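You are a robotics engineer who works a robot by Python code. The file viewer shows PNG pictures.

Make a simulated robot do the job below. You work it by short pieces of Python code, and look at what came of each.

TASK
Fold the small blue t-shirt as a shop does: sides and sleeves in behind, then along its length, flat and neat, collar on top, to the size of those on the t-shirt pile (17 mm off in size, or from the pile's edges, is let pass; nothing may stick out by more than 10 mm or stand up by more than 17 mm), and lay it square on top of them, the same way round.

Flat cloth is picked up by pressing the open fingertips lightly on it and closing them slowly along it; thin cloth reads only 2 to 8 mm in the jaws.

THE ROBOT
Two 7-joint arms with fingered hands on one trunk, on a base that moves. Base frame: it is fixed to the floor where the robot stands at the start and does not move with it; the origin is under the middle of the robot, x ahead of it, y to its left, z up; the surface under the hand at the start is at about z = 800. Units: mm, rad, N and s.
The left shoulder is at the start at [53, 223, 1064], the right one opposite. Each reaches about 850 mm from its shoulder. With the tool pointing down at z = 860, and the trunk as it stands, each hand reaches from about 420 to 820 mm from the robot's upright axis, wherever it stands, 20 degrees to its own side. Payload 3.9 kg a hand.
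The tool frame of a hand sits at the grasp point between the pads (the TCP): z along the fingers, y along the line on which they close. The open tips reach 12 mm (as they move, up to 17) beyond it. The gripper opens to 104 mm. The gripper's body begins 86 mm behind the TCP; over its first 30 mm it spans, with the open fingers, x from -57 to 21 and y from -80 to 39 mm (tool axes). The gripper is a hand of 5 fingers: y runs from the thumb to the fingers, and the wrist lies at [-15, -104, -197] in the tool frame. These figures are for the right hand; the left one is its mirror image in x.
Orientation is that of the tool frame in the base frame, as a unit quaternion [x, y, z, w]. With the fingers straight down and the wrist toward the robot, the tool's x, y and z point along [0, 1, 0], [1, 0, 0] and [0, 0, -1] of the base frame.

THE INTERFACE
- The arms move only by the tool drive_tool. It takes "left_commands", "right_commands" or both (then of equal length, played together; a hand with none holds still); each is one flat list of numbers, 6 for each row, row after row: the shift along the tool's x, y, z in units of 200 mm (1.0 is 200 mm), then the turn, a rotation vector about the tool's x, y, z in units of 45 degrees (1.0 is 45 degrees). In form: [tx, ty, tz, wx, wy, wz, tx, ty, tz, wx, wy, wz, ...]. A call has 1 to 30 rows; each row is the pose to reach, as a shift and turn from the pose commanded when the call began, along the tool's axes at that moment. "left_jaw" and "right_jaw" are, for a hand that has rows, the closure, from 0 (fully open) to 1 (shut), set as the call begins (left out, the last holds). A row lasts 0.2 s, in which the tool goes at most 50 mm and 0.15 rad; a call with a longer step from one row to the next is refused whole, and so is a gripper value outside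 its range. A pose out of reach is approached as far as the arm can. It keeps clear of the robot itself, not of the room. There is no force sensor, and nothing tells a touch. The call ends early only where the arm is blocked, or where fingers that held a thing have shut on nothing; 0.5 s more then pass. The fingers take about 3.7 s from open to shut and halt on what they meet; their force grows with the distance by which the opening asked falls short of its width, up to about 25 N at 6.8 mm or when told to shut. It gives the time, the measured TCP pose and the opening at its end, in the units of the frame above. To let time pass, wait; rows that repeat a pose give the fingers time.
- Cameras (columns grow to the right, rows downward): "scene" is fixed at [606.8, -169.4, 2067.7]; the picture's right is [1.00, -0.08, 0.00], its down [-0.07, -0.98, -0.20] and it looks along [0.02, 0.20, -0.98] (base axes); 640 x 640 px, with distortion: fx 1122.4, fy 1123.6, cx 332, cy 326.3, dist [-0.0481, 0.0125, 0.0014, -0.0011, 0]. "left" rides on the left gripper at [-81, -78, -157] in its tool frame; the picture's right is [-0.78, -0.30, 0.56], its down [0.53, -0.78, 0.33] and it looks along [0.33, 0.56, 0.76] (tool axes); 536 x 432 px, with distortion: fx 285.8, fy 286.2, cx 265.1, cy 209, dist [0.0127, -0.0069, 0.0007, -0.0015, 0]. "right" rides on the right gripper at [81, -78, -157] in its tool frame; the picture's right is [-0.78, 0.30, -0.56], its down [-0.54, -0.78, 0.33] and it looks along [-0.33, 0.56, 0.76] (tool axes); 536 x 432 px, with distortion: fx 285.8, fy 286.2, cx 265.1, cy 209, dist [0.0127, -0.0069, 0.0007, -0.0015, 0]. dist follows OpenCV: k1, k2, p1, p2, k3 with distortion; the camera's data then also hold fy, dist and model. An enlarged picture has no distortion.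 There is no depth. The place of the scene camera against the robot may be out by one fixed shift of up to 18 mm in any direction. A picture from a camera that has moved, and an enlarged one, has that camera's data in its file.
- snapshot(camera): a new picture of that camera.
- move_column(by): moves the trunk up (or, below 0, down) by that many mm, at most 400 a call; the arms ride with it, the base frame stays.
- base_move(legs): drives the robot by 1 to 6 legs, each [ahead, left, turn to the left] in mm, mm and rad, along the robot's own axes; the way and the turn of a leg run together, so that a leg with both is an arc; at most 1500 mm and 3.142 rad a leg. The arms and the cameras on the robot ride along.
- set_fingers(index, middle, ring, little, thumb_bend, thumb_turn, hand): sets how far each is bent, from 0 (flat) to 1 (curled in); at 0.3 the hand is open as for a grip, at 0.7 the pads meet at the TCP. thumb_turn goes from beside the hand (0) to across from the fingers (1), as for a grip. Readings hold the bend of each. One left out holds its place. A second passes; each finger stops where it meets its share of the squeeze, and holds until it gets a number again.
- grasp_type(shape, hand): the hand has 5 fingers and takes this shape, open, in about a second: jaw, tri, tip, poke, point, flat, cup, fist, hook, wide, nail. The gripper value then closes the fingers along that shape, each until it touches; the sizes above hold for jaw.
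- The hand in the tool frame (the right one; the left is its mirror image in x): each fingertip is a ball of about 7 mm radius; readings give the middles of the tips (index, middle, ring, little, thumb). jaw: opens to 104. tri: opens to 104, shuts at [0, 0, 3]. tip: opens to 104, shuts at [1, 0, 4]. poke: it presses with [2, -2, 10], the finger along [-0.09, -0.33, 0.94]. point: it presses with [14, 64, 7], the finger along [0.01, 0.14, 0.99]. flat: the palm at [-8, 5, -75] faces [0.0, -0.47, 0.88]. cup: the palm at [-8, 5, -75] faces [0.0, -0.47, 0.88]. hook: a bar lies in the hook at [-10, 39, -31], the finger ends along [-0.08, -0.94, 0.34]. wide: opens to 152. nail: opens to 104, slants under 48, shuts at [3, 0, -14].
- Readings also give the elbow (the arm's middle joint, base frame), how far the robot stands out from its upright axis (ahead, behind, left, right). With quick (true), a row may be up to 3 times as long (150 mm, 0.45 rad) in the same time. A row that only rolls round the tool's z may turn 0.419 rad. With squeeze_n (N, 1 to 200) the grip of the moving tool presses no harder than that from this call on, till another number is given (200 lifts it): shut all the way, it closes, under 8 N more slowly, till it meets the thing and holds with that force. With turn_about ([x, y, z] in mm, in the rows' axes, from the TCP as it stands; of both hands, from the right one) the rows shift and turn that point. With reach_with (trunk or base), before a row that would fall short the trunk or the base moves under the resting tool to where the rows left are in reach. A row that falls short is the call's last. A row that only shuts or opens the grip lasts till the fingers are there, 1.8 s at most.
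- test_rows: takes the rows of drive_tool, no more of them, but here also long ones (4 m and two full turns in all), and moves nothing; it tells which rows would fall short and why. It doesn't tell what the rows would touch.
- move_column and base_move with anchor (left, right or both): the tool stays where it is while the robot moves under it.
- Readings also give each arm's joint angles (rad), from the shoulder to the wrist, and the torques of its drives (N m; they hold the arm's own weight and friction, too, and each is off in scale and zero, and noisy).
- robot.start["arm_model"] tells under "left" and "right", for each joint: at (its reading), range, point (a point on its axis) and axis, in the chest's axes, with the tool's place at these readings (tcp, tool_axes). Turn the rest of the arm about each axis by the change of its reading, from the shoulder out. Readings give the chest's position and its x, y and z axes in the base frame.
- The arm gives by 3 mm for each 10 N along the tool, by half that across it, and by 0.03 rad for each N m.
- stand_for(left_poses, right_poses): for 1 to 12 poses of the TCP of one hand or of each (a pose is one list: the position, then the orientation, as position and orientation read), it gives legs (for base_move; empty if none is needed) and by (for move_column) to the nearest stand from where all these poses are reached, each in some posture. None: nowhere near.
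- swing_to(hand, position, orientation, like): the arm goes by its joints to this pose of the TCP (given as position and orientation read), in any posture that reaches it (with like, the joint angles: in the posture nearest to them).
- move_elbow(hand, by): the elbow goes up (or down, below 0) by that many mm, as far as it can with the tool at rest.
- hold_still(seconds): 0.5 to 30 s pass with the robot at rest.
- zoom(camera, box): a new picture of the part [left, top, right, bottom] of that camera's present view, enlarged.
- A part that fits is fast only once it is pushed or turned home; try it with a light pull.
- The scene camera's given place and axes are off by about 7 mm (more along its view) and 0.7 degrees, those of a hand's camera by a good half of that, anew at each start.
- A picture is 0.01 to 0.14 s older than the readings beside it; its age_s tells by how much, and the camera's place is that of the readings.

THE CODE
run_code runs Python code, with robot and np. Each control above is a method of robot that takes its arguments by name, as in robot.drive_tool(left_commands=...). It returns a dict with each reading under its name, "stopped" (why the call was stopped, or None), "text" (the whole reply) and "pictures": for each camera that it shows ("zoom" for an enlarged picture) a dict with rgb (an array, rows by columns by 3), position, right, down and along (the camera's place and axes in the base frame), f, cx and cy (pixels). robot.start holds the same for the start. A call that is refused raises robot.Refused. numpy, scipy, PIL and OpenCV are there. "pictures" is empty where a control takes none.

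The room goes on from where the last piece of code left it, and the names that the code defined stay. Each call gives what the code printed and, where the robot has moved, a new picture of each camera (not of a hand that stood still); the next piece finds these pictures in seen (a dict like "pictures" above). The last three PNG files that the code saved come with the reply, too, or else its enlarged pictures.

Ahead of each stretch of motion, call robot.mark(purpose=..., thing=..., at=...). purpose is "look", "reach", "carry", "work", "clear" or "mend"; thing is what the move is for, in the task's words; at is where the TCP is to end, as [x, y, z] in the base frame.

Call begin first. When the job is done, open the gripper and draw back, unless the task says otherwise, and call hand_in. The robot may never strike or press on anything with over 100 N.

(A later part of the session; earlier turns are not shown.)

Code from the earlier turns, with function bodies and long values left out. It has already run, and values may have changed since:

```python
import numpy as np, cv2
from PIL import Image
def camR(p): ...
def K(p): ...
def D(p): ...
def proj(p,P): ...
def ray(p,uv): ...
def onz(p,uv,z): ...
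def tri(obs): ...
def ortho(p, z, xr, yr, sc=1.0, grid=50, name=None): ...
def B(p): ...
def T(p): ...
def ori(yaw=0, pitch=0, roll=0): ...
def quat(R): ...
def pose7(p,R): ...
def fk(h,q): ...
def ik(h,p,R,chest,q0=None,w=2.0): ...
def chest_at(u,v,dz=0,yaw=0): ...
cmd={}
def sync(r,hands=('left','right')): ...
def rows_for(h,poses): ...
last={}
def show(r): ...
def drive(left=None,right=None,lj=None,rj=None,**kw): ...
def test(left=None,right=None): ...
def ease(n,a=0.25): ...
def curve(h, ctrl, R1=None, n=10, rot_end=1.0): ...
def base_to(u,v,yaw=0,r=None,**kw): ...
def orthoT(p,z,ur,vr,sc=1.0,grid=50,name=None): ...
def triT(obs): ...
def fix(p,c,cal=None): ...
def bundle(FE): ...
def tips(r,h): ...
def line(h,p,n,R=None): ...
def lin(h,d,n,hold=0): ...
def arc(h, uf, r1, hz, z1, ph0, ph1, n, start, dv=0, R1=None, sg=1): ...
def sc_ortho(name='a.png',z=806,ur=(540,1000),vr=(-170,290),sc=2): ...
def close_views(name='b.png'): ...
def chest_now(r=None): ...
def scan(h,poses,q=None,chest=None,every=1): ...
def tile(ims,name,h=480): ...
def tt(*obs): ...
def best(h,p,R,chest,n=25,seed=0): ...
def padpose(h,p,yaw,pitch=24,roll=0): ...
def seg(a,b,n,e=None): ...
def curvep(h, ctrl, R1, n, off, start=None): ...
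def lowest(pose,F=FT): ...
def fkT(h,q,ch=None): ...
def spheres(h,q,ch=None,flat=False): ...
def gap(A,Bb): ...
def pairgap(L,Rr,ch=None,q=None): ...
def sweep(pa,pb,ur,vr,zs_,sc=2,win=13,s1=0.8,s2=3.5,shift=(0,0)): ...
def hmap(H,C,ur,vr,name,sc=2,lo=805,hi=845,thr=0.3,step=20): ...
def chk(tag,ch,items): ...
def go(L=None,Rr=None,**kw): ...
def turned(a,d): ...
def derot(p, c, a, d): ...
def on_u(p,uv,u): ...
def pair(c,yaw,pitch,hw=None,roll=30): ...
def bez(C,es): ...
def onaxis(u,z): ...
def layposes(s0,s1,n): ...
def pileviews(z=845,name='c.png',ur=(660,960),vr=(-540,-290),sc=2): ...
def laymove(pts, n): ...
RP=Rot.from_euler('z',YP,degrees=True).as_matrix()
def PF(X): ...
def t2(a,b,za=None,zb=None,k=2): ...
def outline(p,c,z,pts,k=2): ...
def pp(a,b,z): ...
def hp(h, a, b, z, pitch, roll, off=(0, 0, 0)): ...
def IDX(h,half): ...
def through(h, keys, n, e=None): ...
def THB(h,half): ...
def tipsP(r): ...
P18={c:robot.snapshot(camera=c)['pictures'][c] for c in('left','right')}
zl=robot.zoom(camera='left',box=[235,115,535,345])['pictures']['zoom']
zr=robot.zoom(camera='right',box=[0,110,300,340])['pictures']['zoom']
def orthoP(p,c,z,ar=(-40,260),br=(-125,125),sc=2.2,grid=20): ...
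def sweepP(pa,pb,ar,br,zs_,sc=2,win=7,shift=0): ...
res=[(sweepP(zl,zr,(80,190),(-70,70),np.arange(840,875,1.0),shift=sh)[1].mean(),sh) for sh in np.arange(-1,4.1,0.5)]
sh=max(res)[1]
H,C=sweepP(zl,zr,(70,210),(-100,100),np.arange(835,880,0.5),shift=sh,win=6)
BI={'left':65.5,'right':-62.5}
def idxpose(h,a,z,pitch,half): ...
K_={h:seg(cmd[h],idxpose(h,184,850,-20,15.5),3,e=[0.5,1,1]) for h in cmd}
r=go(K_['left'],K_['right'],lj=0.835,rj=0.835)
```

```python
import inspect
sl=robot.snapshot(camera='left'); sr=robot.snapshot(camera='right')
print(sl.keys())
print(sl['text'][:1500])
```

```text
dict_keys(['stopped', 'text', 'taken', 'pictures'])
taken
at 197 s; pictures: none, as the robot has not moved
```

```python
zl,zr=close_views('b.png')
P={c:robot.snapshot(camera=c)['pictures'][c] for c in('left','right')}
tile([P['left'],P['right']],'a.png',h=720)
r=last['r']; print(r['text']); print(tipsP(r))
```

```text
t: 195.8
left_position: [780.7, -502.9, 857.1]
left_orientation: [0.712, 0.665, -0.222, -0.03]
left_grip_width: 16.2
left_shape: jaw
left_bend: [0.7, 0.67, 0.66, 0.66, 0.81, 1.0]
left_fingertips: [[-6.1, 8.9, 1.5], [10.7, 13.3, 2.2], [27.8, 12.0, -0.6], [43.9, 13.6, -12.7], [-0.5, -2.1, -1.5]]
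left_joint angles: [1.918, 0.166, -1.93, 1.169, 1.707, -0.993, 1.264]
left_joint torques: [20.81, -0.08, 4.32, -2.24, -0.21, 0.52, 0.01]
left_elbow: [617.0, -159.0, 1126.0]
right_position: [762.7, -644.2, 856.2]
right_orientation: [0.747, 0.625, -0.005, -0.226]
right_grip_width: 16.7
right_shape: jaw
right_bend: [0.71, 0.67, 0.68, 0.68, 0.65, 1.0]
right_fingertips: [[6.6, 8.8, 2.5], [-11.3, 12.4, 2.7], [-28.0, 9.8, -0.3], [-43.4, 11.9, -11.9], [0.6, -6.1, 0.5]]
right_joint angles: [1.522, 0.592, -1.204, 1.18, 1.408, -1.36, 0.569]
right_joint torques: [16.66, 1.26, 6.47, 1.86, -0.03, 0.56, 0.14]
right_elbow: [425.0, -780.0, 1020.0]
left joints allow a turn about the tool's z of: [1.571, -0.873]
right joints allow a turn about the tool's z of: [1.396, -1.047]
trunk travel left (down, up): [-190.0, 201.0]
robot x, y, heading: [196.9, -323.1, -0.237]
stands out: [700.0, 420.0, 330.0, 470.0]
chest position: [209.5, -328.6, 1072.8]
chest axes: [[0.962, -0.2295, -0.1477], [0.2322, 0.9727, 0.001], [0.1434, -0.0352, 0.989]]
{'left': [[179, 67, 854], [181, 82, 848], [179, 100, 846], [183, 118, 852], [169, 73, 859]], 'right': [[178, -63, 853], [180, -80, 846], [177, -97, 845], [181, -115, 851], [164, -69, 858]]}
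at 197 s; pictures: b.png, a.png
```

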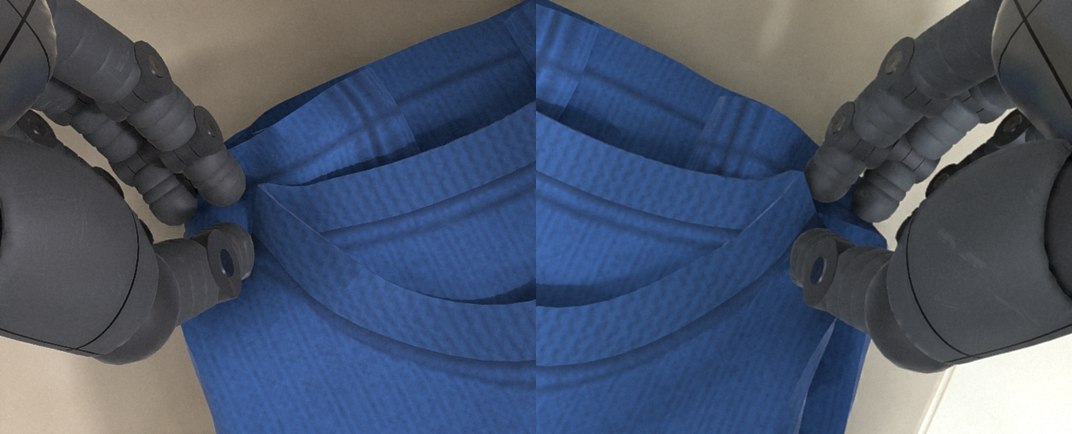

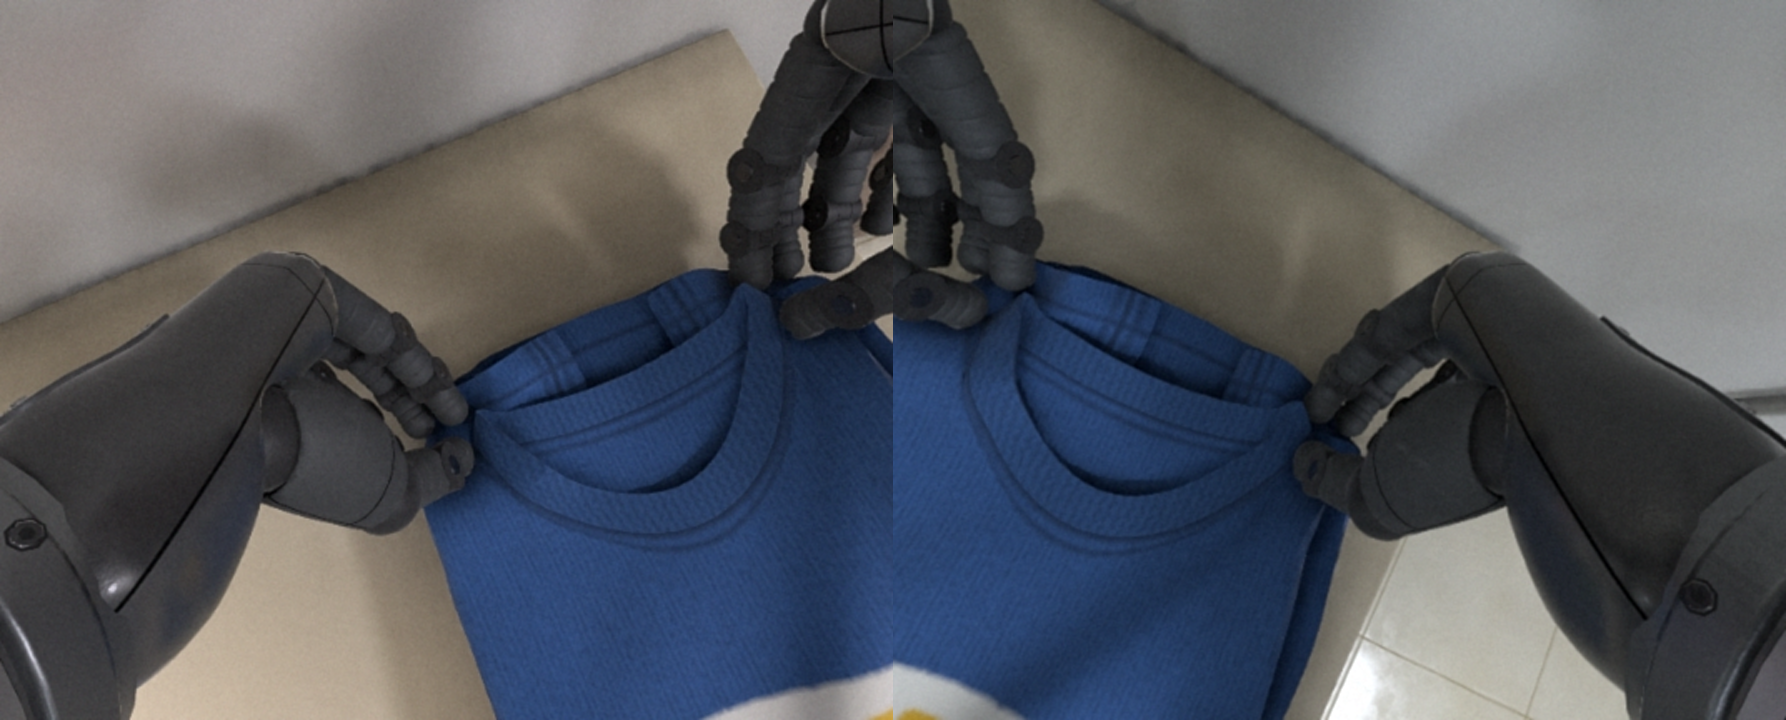

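```python
a=robot.zoom(camera='right',box=[0,125,100,225])['pictures']['zoom'];b=robot.zoom(camera='left',box=[436,125,536,225])['pictures']['zoom']
c=robot.zoom(camera='left',box=[235,215,325,305])['pictures']['zoom'];d=robot.zoom(camera='right',box=[211,215,301,305])['pictures']['zoom']
def en(i,g=0.65): return {'rgb':(255*(i['rgb']/255.)**g).astype(np.uint8)}
tile([en(a),en(b)],'a.png',h=700);tile([en(c),en(d)],'b.png',h=700)
```

```text
at 197 s; pictures: a.png, b.png
```

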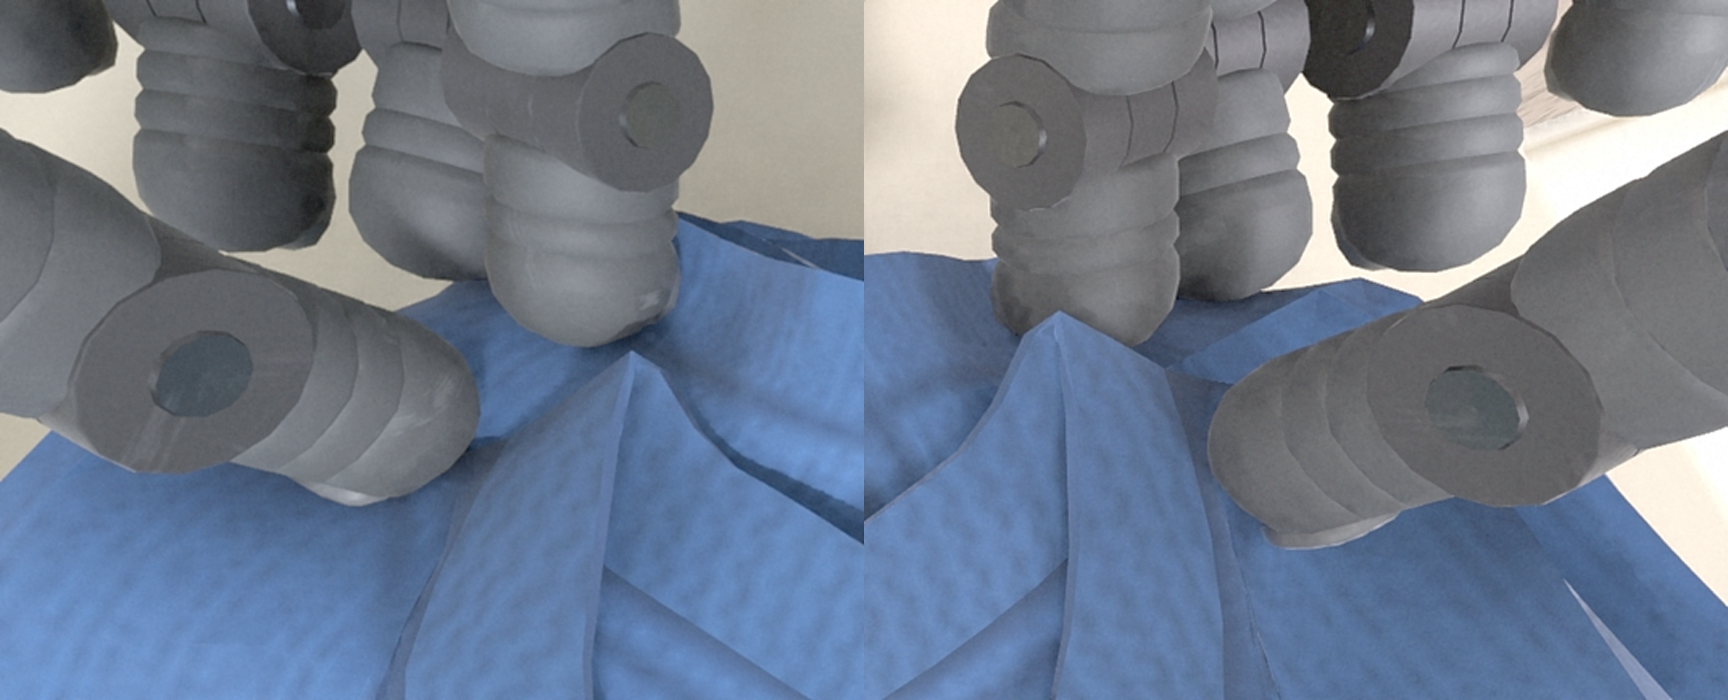

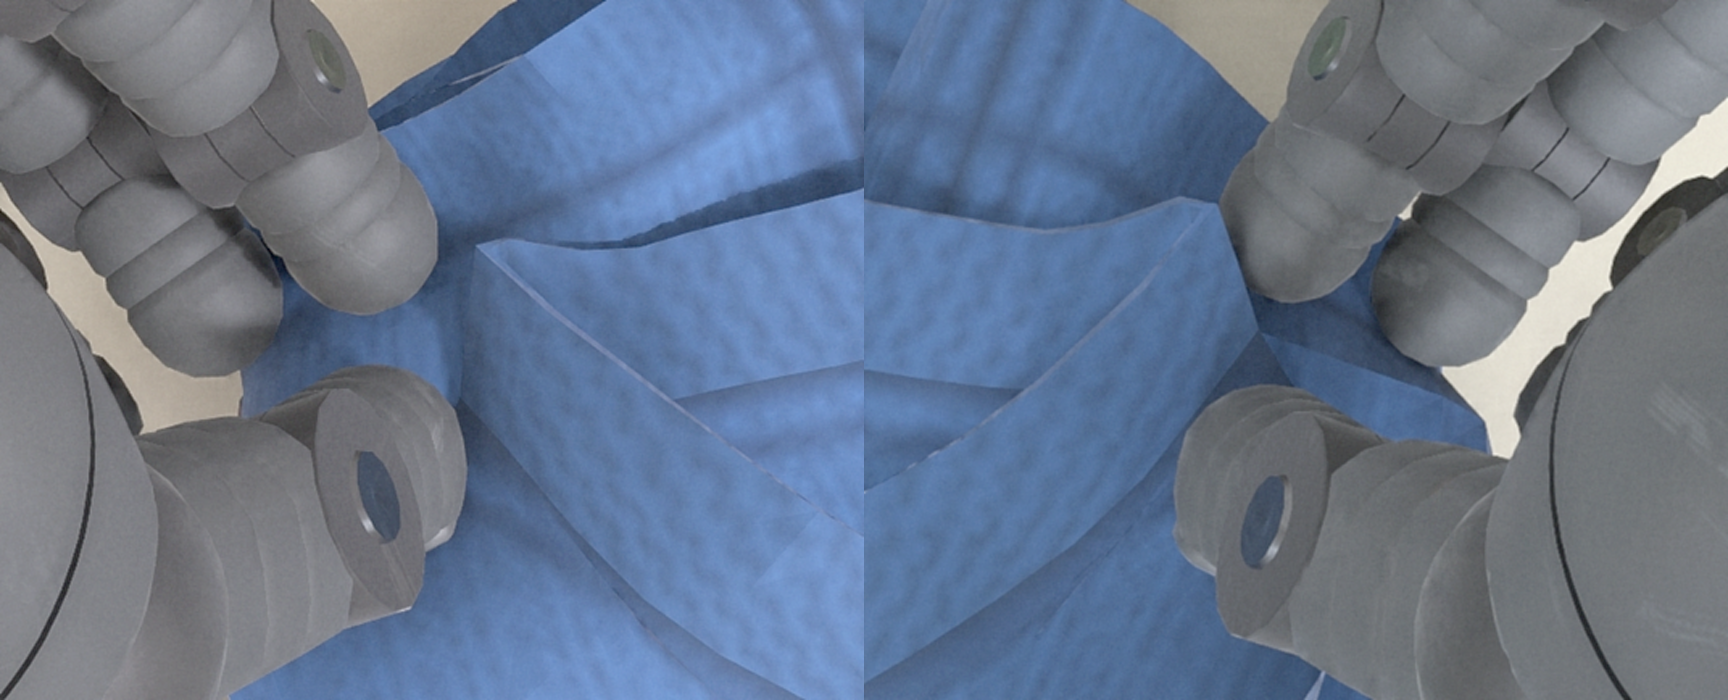

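```python
def tz(cl,pl,cr,pr,h=700):
    kl=h/cl['rgb'].shape[0];kr=h/cr['rgb'].shape[0]
    X,e=tt(('left',cl,(pl[0]/kl,pl[1]/kl)),('right',cr,(pr[0]/kr,pr[1]/kr)));return np.round(PF(X),1),np.round(np.abs(np.array(e,float)).max(),1)
print(a['rgb'].shape,c['rgb'].shape)
print('left tip',tz(c,(477,244),a,(632,352)))
print('left rib base',tz(c,(460,400),a,(505,440)))
print('right tip',tz(b,(1058-864,312),d,(1218-864,205)))
print('right rib base',tz(b,(1168-864,370),d,(1258-864,333)))
zl=robot.zoom(camera='left',box=[230,110,510,336])['pictures']['zoom'];zr=robot.zoom(camera='right',box=[26,110,306,336])['pictures']['zoom']
Image.fromarray(np.vstack([cv2.resize(en(i,0.75)['rgb'],None,fx=2,fy=2,interpolation=cv2.INTER_CUBIC) for i in (zl,zr)])).save('a.png')
ar=(90,220);br=(-100,100)
out=sweepP(zl,zr,ar,br,np.arange(835,880,0.5),sc=2,win=9)
print(type(out),len(out))
hmap(out[0],out[1],ar,br,'b.png',lo=838,hi=872,step=10)
```

```text
(434, 536, 3) (434, 536, 3)
left tip (array([174.2,  58.5, 852.8]), np.float64(9.5))
left rib base (array([162.8,  65.6, 849.1]), np.float64(9.8))
right tip (array([178.3, -55.6, 853.6]), np.float64(7.4))
right rib base (array([170. , -64. , 848.2]), np.float64(7.4))
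<class 'tuple'> 2
at 197 s; pictures: a.png, b.png
```

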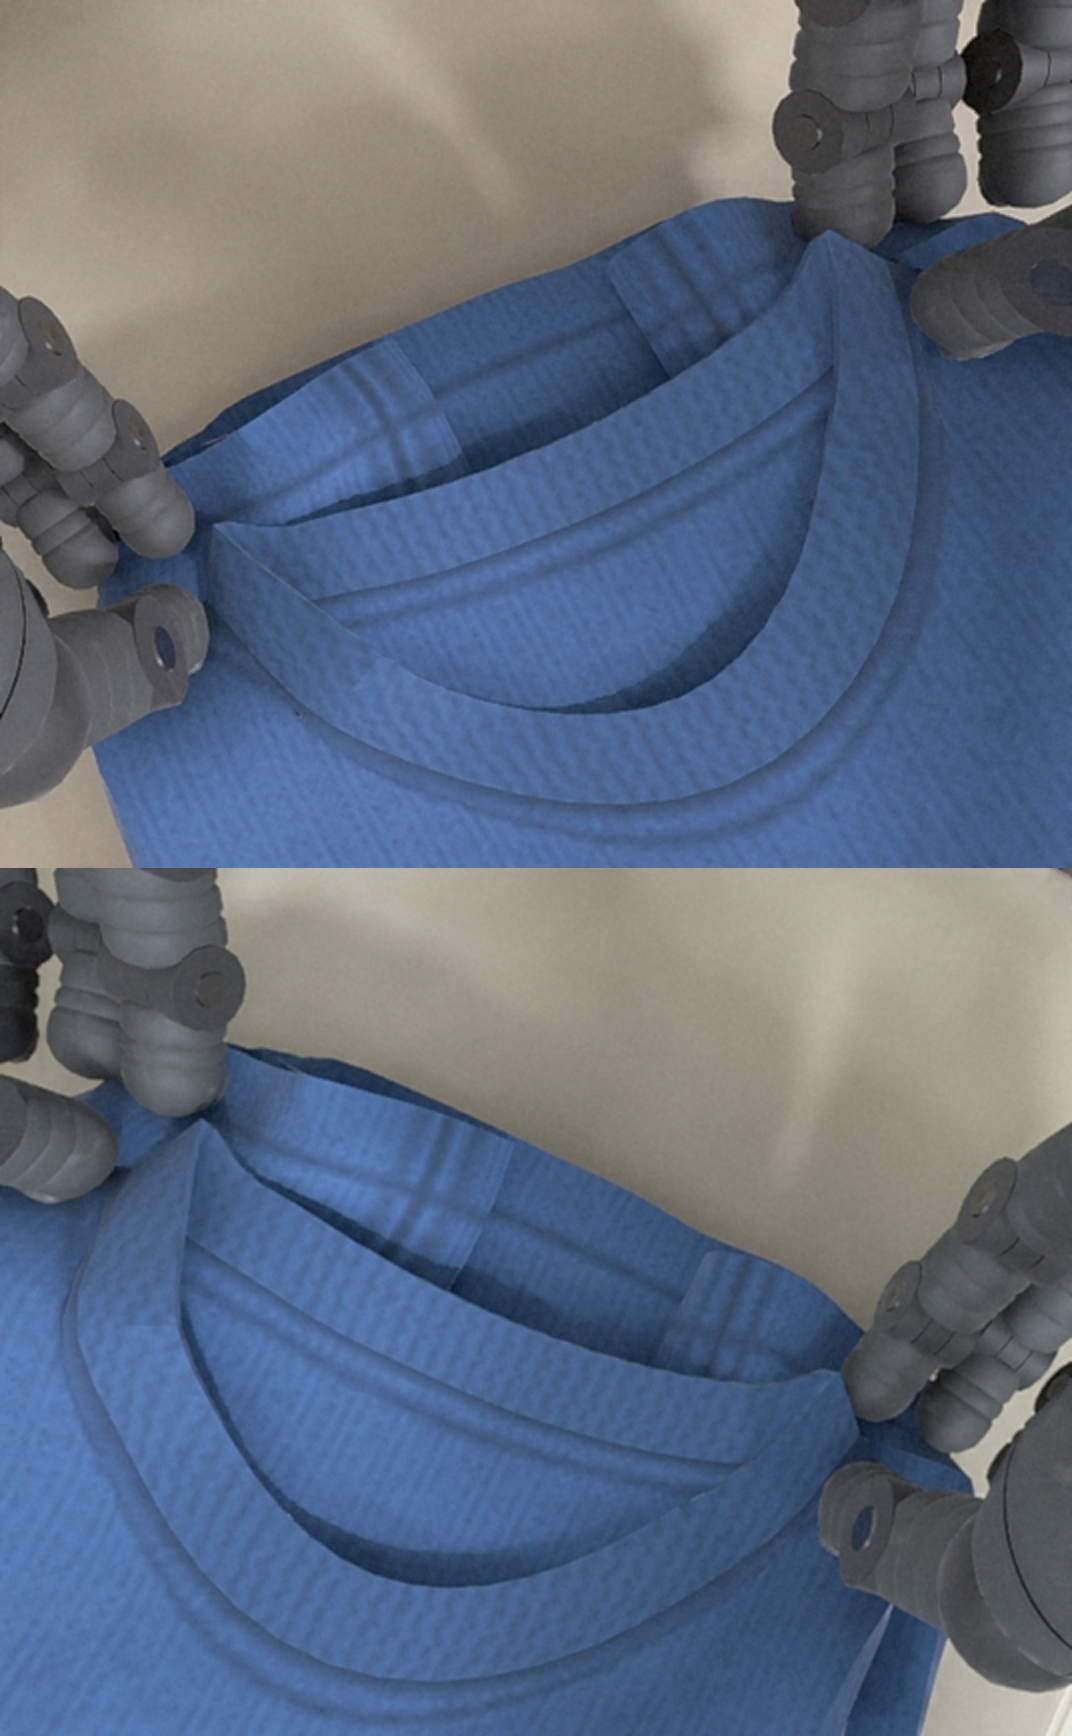

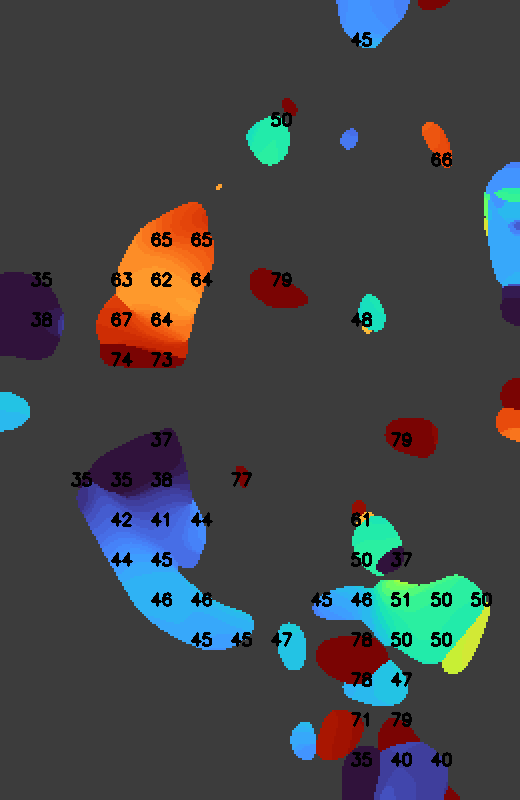

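```python
best=[]
for sh in np.arange(-3,3.1,0.5):
    H,C=sweepP(zl,zr,(100,200),(-55,55),np.arange(838,870,0.75),sc=2,win=7,shift=sh);best.append((np.mean(C),sh))
print(np.round(best,2).tolist());sh=max(best)[1]
H,C=sweepP(zl,zr,ar,br,np.arange(835,872,0.5),sc=3,win=9,shift=sh)
hmap(H,C,ar,br,'b.png',sc=3,lo=838,hi=866,step=10)
```

```text
[[0.24, -3.0], [0.26, -2.5], [0.25, -2.0], [0.23, -1.5], [0.21, -1.0], [0.18, -0.5], [0.17, 0.0], [0.22, 0.5], [0.34, 1.0], [0.5, 1.5], [0.64, 2.0], [0.73, 2.5], [0.73, 3.0]]
at 197 s; pictures: b.png
```

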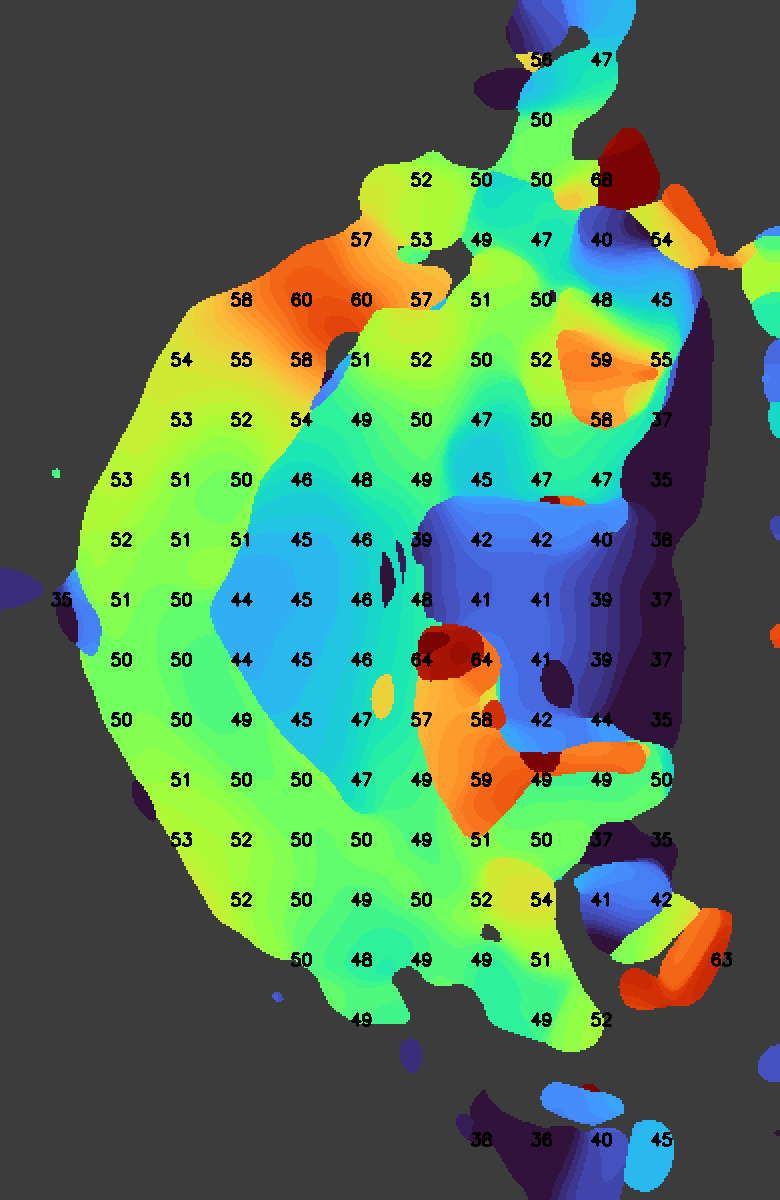

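```python
r=last['r']
def projz(p,c,X):
    q=fix(p,c);d=np.array(X)-q['position'];z=d@q['along'];return np.array([q['cx']+q['f']*(d@q['right'])/z,q['cy']+q['f']*(d@q['down'])/z]),q['f']/z
def ov(p,c,h,r,k=1.6):
    im=cv2.resize(en(p)['rgb'],None,fx=k,fy=k,interpolation=cv2.INTER_CUBIC)
    for X in tips(r,h):
        px,s=projz(p,c,X);cv2.circle(im,tuple(np.round(px*k).astype(int).tolist()),int(7*s*k),(255,0,0),2)
    return im
Image.fromarray(np.vstack([np.hstack([ov(a,'right','left',r),ov(b,'left','right',r)]),np.hstack([ov(c,'left','left',r),ov(d,'right','right',r)])])).save('a.png')
print(robot.start['text'][:2500])
```

```text
t: 0.0
left_position: [571.8, 178.5, 1119.4]
left_orientation: [0.706, 0.708, -0.001, 0.0]
left_grip_width: 103.7
left_shape: jaw
left_bend: [0.3, 0.3, 0.3, 0.3, 0.3, 0.97]
left_fingertips: [[-5.6, 58.3, 3.5], [11.1, 58.5, 4.4], [28.1, 59.4, -0.3], [43.3, 57.1, -19.8], [0.0, -58.8, 2.0]]
left_joint angles: [2.066, 0.637, -1.257, 1.515, 1.323, -1.686, 0.829]
left_joint torques: [17.67, -1.76, 5.05, -1.15, -0.74, 0.5, 0.1]
left_elbow: [309.0, 403.0, 1163.0]
right_position: [407.1, -293.9, 1101.4]
right_orientation: [0.707, 0.707, 0.0, 0.0]
right_grip_width: 103.7
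right_shape: jaw
right_bend: [0.3, 0.3, 0.3, 0.3, 0.3, 0.97]
right_fingertips: [[5.9, 57.7, 3.4], [-10.9, 58.9, 3.9], [-28.5, 59.1, 0.2], [-43.9, 56.5, -18.2], [0.0, -59.1, 1.8]]
right_joint angles: [2.306, 1.218, -1.365, 2.086, -1.517, 1.709, -2.274]
right_joint torques: [7.43, -4.85, 5.63, -2.0, -0.58, -0.58, 0.13]
right_elbow: [160.0, -524.0, 1140.0]
trunk travel left (down, up): [-187.0, 204.0]
robot x, y, heading: [2.0, 0.5, -0.001]
stands out: [650.0, 420.0, 480.0, 600.0]
chest position: [14.9, -0.7, 1069.4]
chest axes: [[0.9886, 0.0001, -0.1508], [0.0, 1.0, 0.0007], [0.1508, -0.0007, 0.9886]]
at 197 s; pictures: a.png
```

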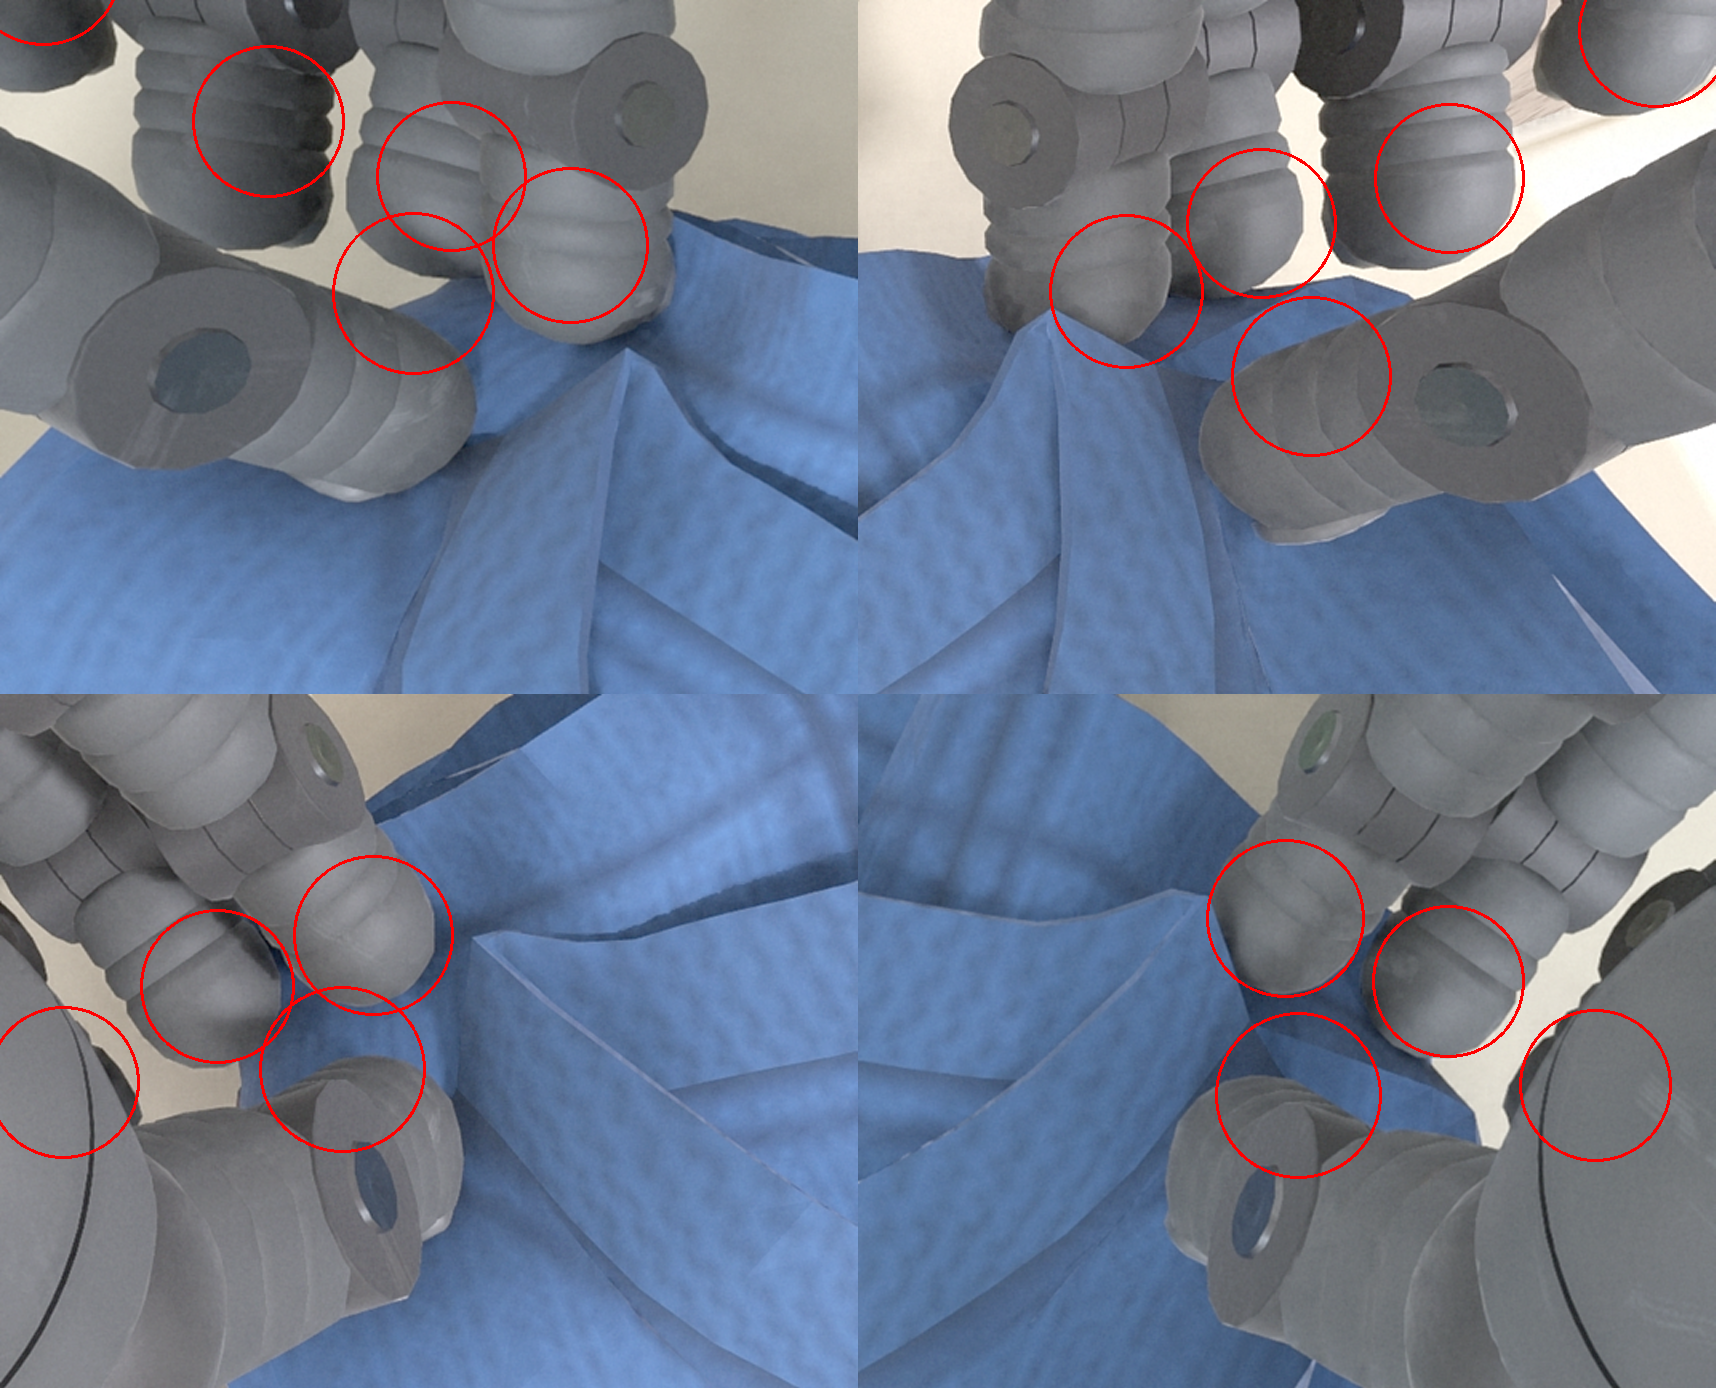

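```python
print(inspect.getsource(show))
r=robot.hold_still(seconds=0.5);print(r['text']);print(tipsP(r))
k=700/694.4
print('L thumb',tz(c,(385*k,431*k),a,(395*k,410*k)),'L idx',tz(c,(360*k,240*k),a,(578*k,262*k)))
print('R thumb',tz(b,((1280-858)*k,455*k),d,((1245-858)*k,456*k)),'R idx',tz(b,((1075-858)*k,265*k),d,((1290-858)*k,228*k)))
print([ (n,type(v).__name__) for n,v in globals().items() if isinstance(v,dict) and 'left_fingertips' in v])
```

```text
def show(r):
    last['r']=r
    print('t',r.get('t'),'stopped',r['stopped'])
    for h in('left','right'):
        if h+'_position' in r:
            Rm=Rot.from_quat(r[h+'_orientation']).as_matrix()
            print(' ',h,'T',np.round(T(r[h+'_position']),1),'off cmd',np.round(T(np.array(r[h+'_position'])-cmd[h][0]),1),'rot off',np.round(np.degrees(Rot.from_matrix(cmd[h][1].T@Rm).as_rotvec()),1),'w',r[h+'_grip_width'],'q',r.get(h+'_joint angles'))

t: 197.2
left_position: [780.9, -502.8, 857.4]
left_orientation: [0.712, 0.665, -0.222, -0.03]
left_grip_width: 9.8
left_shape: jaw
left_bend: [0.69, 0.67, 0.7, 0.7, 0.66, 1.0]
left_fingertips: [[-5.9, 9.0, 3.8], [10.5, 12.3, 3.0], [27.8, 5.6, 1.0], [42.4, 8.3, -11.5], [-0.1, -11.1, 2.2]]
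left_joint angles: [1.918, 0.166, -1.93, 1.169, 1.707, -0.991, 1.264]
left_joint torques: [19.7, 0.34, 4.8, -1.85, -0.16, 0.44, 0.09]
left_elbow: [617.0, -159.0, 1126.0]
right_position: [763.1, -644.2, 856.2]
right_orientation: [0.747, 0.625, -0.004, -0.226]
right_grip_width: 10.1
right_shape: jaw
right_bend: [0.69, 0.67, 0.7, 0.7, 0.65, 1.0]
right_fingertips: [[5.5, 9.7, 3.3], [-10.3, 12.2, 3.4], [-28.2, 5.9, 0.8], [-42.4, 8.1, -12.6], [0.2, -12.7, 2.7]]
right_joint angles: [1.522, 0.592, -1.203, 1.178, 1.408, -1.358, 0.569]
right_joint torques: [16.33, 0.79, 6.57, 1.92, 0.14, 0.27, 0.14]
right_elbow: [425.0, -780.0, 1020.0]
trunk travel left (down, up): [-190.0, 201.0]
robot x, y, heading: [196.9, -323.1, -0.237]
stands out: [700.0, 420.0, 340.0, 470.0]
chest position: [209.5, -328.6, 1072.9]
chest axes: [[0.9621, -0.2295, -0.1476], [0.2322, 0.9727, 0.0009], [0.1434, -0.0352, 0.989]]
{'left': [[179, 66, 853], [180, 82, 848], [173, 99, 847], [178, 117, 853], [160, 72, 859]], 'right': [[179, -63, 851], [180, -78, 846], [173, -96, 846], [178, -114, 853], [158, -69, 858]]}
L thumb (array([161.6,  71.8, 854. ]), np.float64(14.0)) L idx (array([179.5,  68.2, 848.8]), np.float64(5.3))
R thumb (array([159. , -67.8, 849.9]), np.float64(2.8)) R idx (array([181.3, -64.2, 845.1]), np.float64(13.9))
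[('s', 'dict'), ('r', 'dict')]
at 197 s; pictures: scene
```

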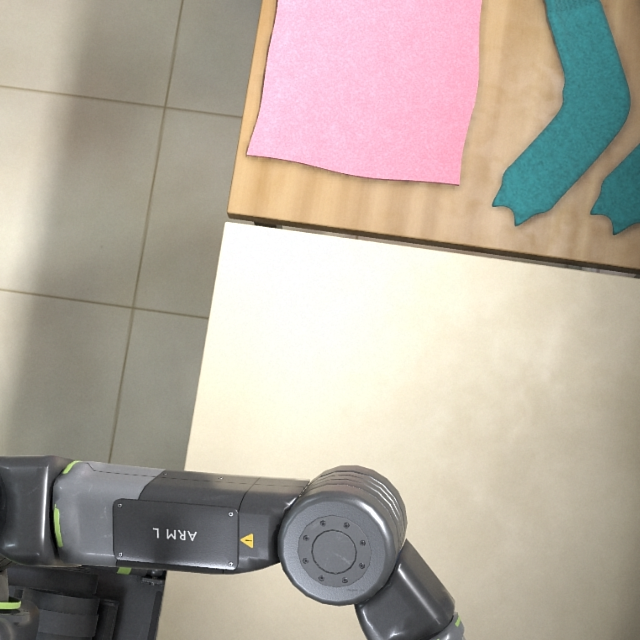

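```python
def four(name='a.png',bl=[0,125,100,225],br_=[436,125,536,225],own=(215,305),h=600):
    a=robot.zoom(camera='right',box=bl)['pictures']['zoom'];b=robot.zoom(camera='left',box=br_)['pictures']['zoom']
    c=robot.zoom(camera='left',box=[225,own[0],335,own[1]])['pictures']['zoom'];d=robot.zoom(camera='right',box=[201,own[0],311,own[1]])['pictures']['zoom']
    f=lambda i:cv2.resize(en(i)['rgb'],None,fx=1.5,fy=1.5,interpolation=cv2.INTER_CUBIC)
    Image.fromarray(np.vstack([np.hstack([f(a),f(b)]),np.hstack([f(c),f(d)])])).save(name);return a,b,c,d
a,b,c,d=four()
```

```text
at 197 s; pictures: a.png
```

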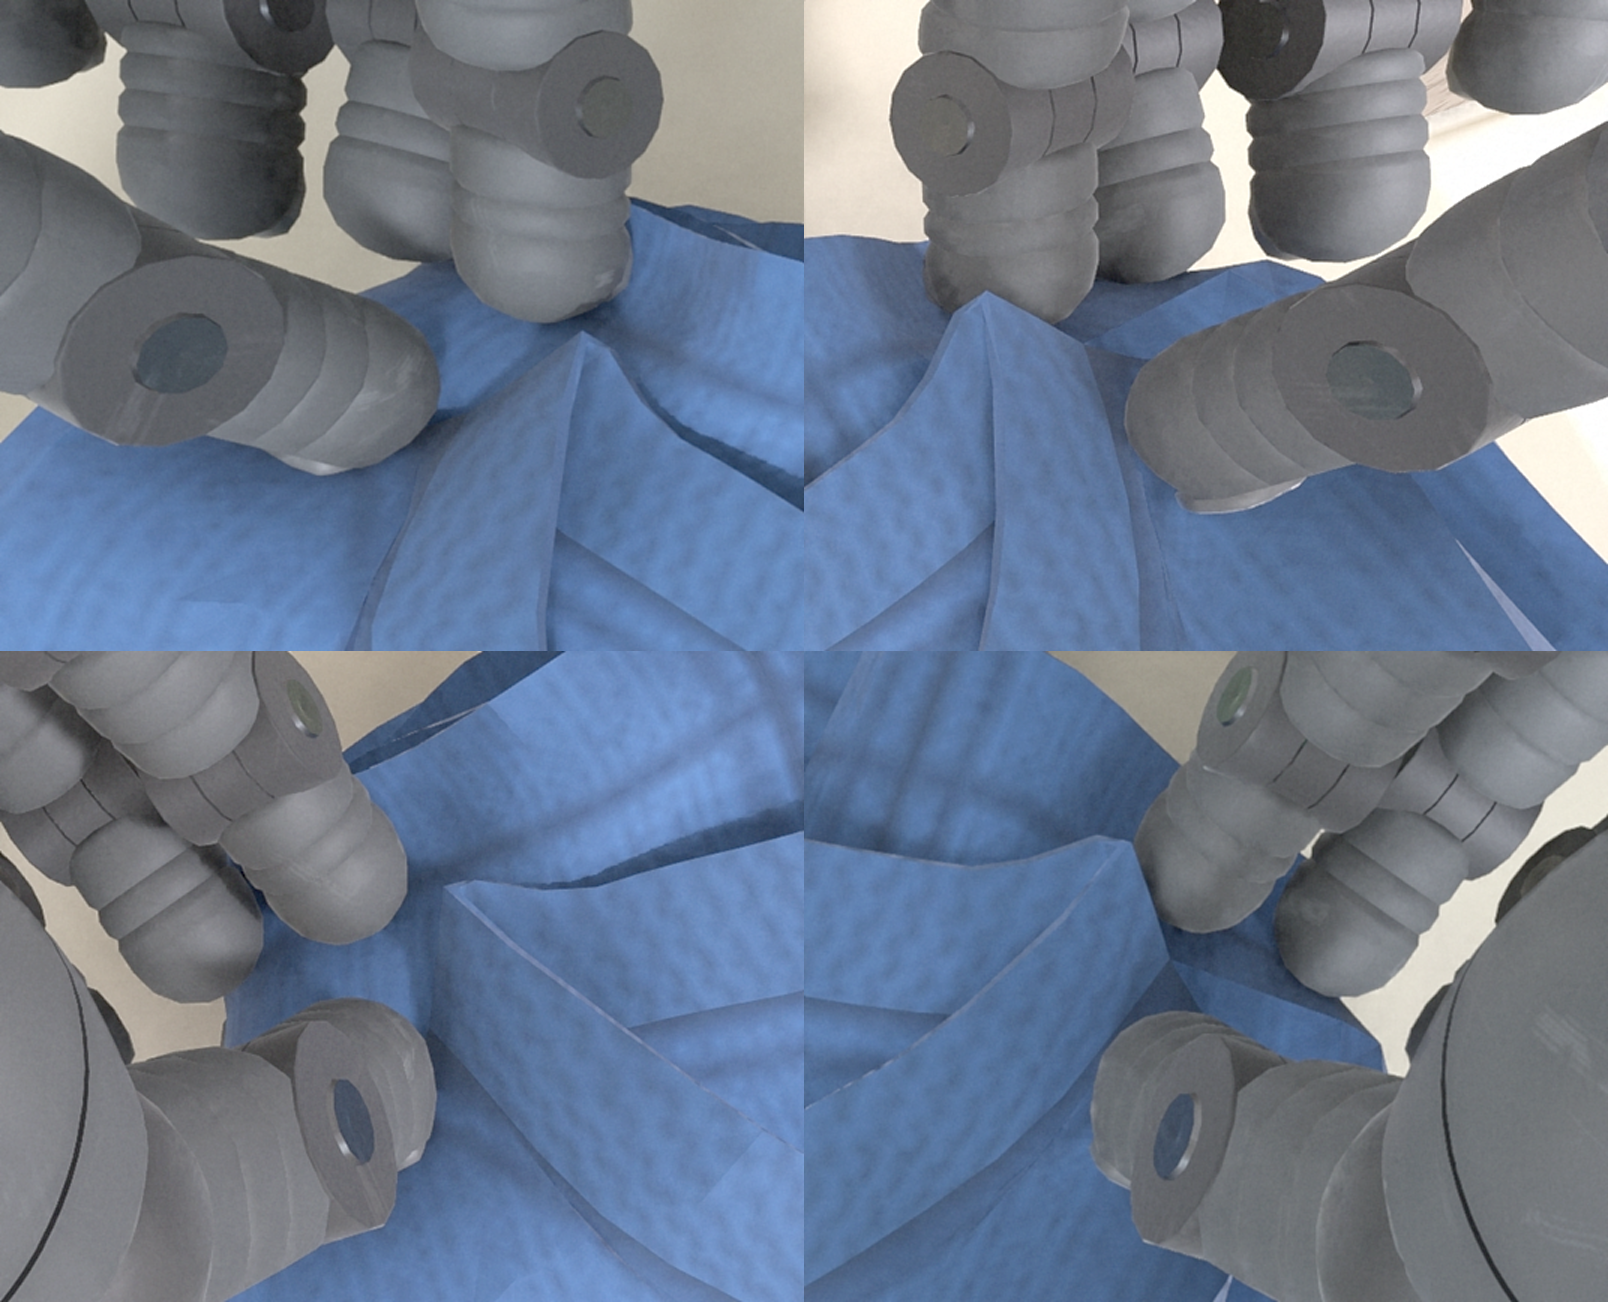

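```python
BI={'left':65.0,'right':-62.5}
K={h:idxpose(h,184,872,-8,30) for h in cmd}
Pth={h:through(h,[(cmd[h][0]+[0,0,11],cmd[h][1]),K[h]],8) for h in cmd}
pairgap(Pth['left'],Pth['right'])
robot.mark(purpose='mend',thing='small blue t-shirt',at=K['left'][0].tolist())
r=go(Pth['left'],Pth['right'],lj=0.56,rj=0.56,squeeze_n=20)
print(tipsP(r),r['left_bend'],r['right_bend'])
```

```text
gap [29 29 29 28 28 28 28 28] err 0.0 margins 0.55 0.63 [ 2.04  0.21 -2.01  1.45  1.44 -0.89  1.59] [ 1.48  0.75 -1.17  1.49  1.3  -1.22  0.7 ]
t 199.3 stopped None
  left T [ 849.9 -340.5  878.2] off cmd [1.2 0.3 0.3] rot off [-0.  -0.3 -0. ] w 44.6 q [2.046, 0.211, -2.03, 1.452, 1.443, -0.874, 1.593]
  right T [ 859.7 -482.3  877.1] off cmd [ 0.4 -0.8 -0.8] rot off [ 0.  -0.1  0. ] w 44.9 q [1.494, 0.757, -1.204, 1.497, 1.309, -1.199, 0.705]
{'left': [[184, 65, 872], [185, 82, 867], [184, 98, 866], [188, 116, 872], [125, 71, 879]], 'right': [[184, -64, 870], [184, -79, 866], [184, -97, 863], [186, -115, 871], [124, -69, 879]]} [0.52, 0.52, 0.53, 0.53, 0.52, 1.0] [0.52, 0.53, 0.52, 0.53, 0.52, 1.0]
at 199 s; pictures: scene, right, left
```

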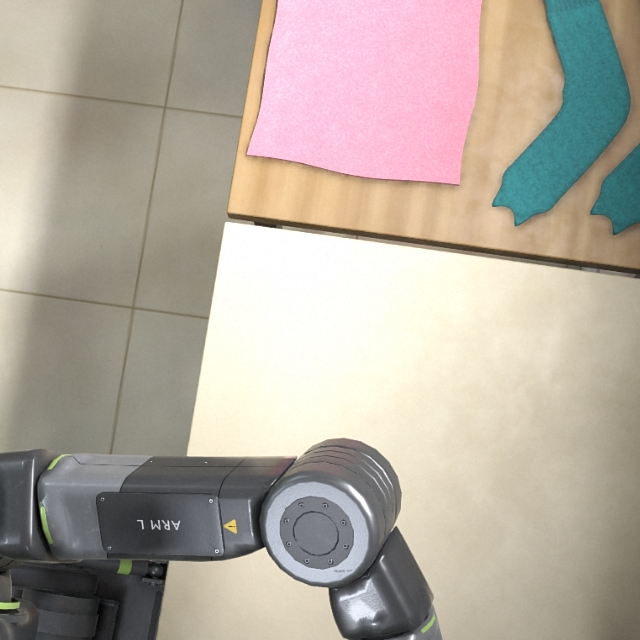

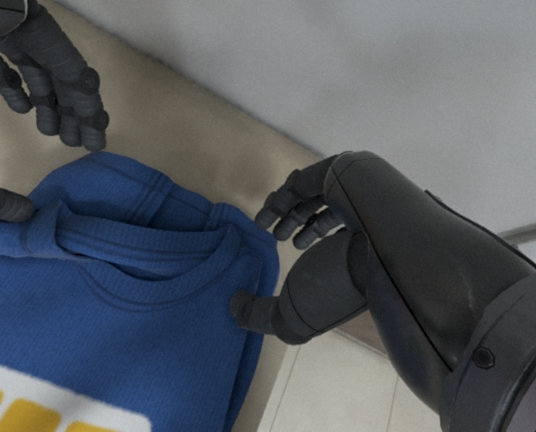

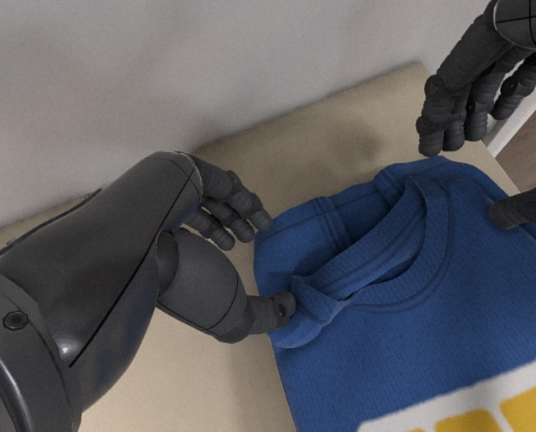

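```python
zl=robot.zoom(camera='left',box=[220,140,536,395])['pictures']['zoom'];zr=robot.zoom(camera='right',box=[0,120,316,375])['pictures']['zoom']
Image.fromarray(np.vstack([cv2.resize(en(i,0.7)['rgb'],None,fx=2,fy=2,interpolation=cv2.INTER_CUBIC) for i in (zl,zr)])).save('a.png')
c=robot.zoom(camera='left',box=[240,250,370,355])['pictures']['zoom'];a=robot.zoom(camera='right',box=[0,165,120,270])['pictures']['zoom']
tile([en(c),en(a)],'b.png',h=760)
```

```text
at 199 s; pictures: a.png, b.png
```

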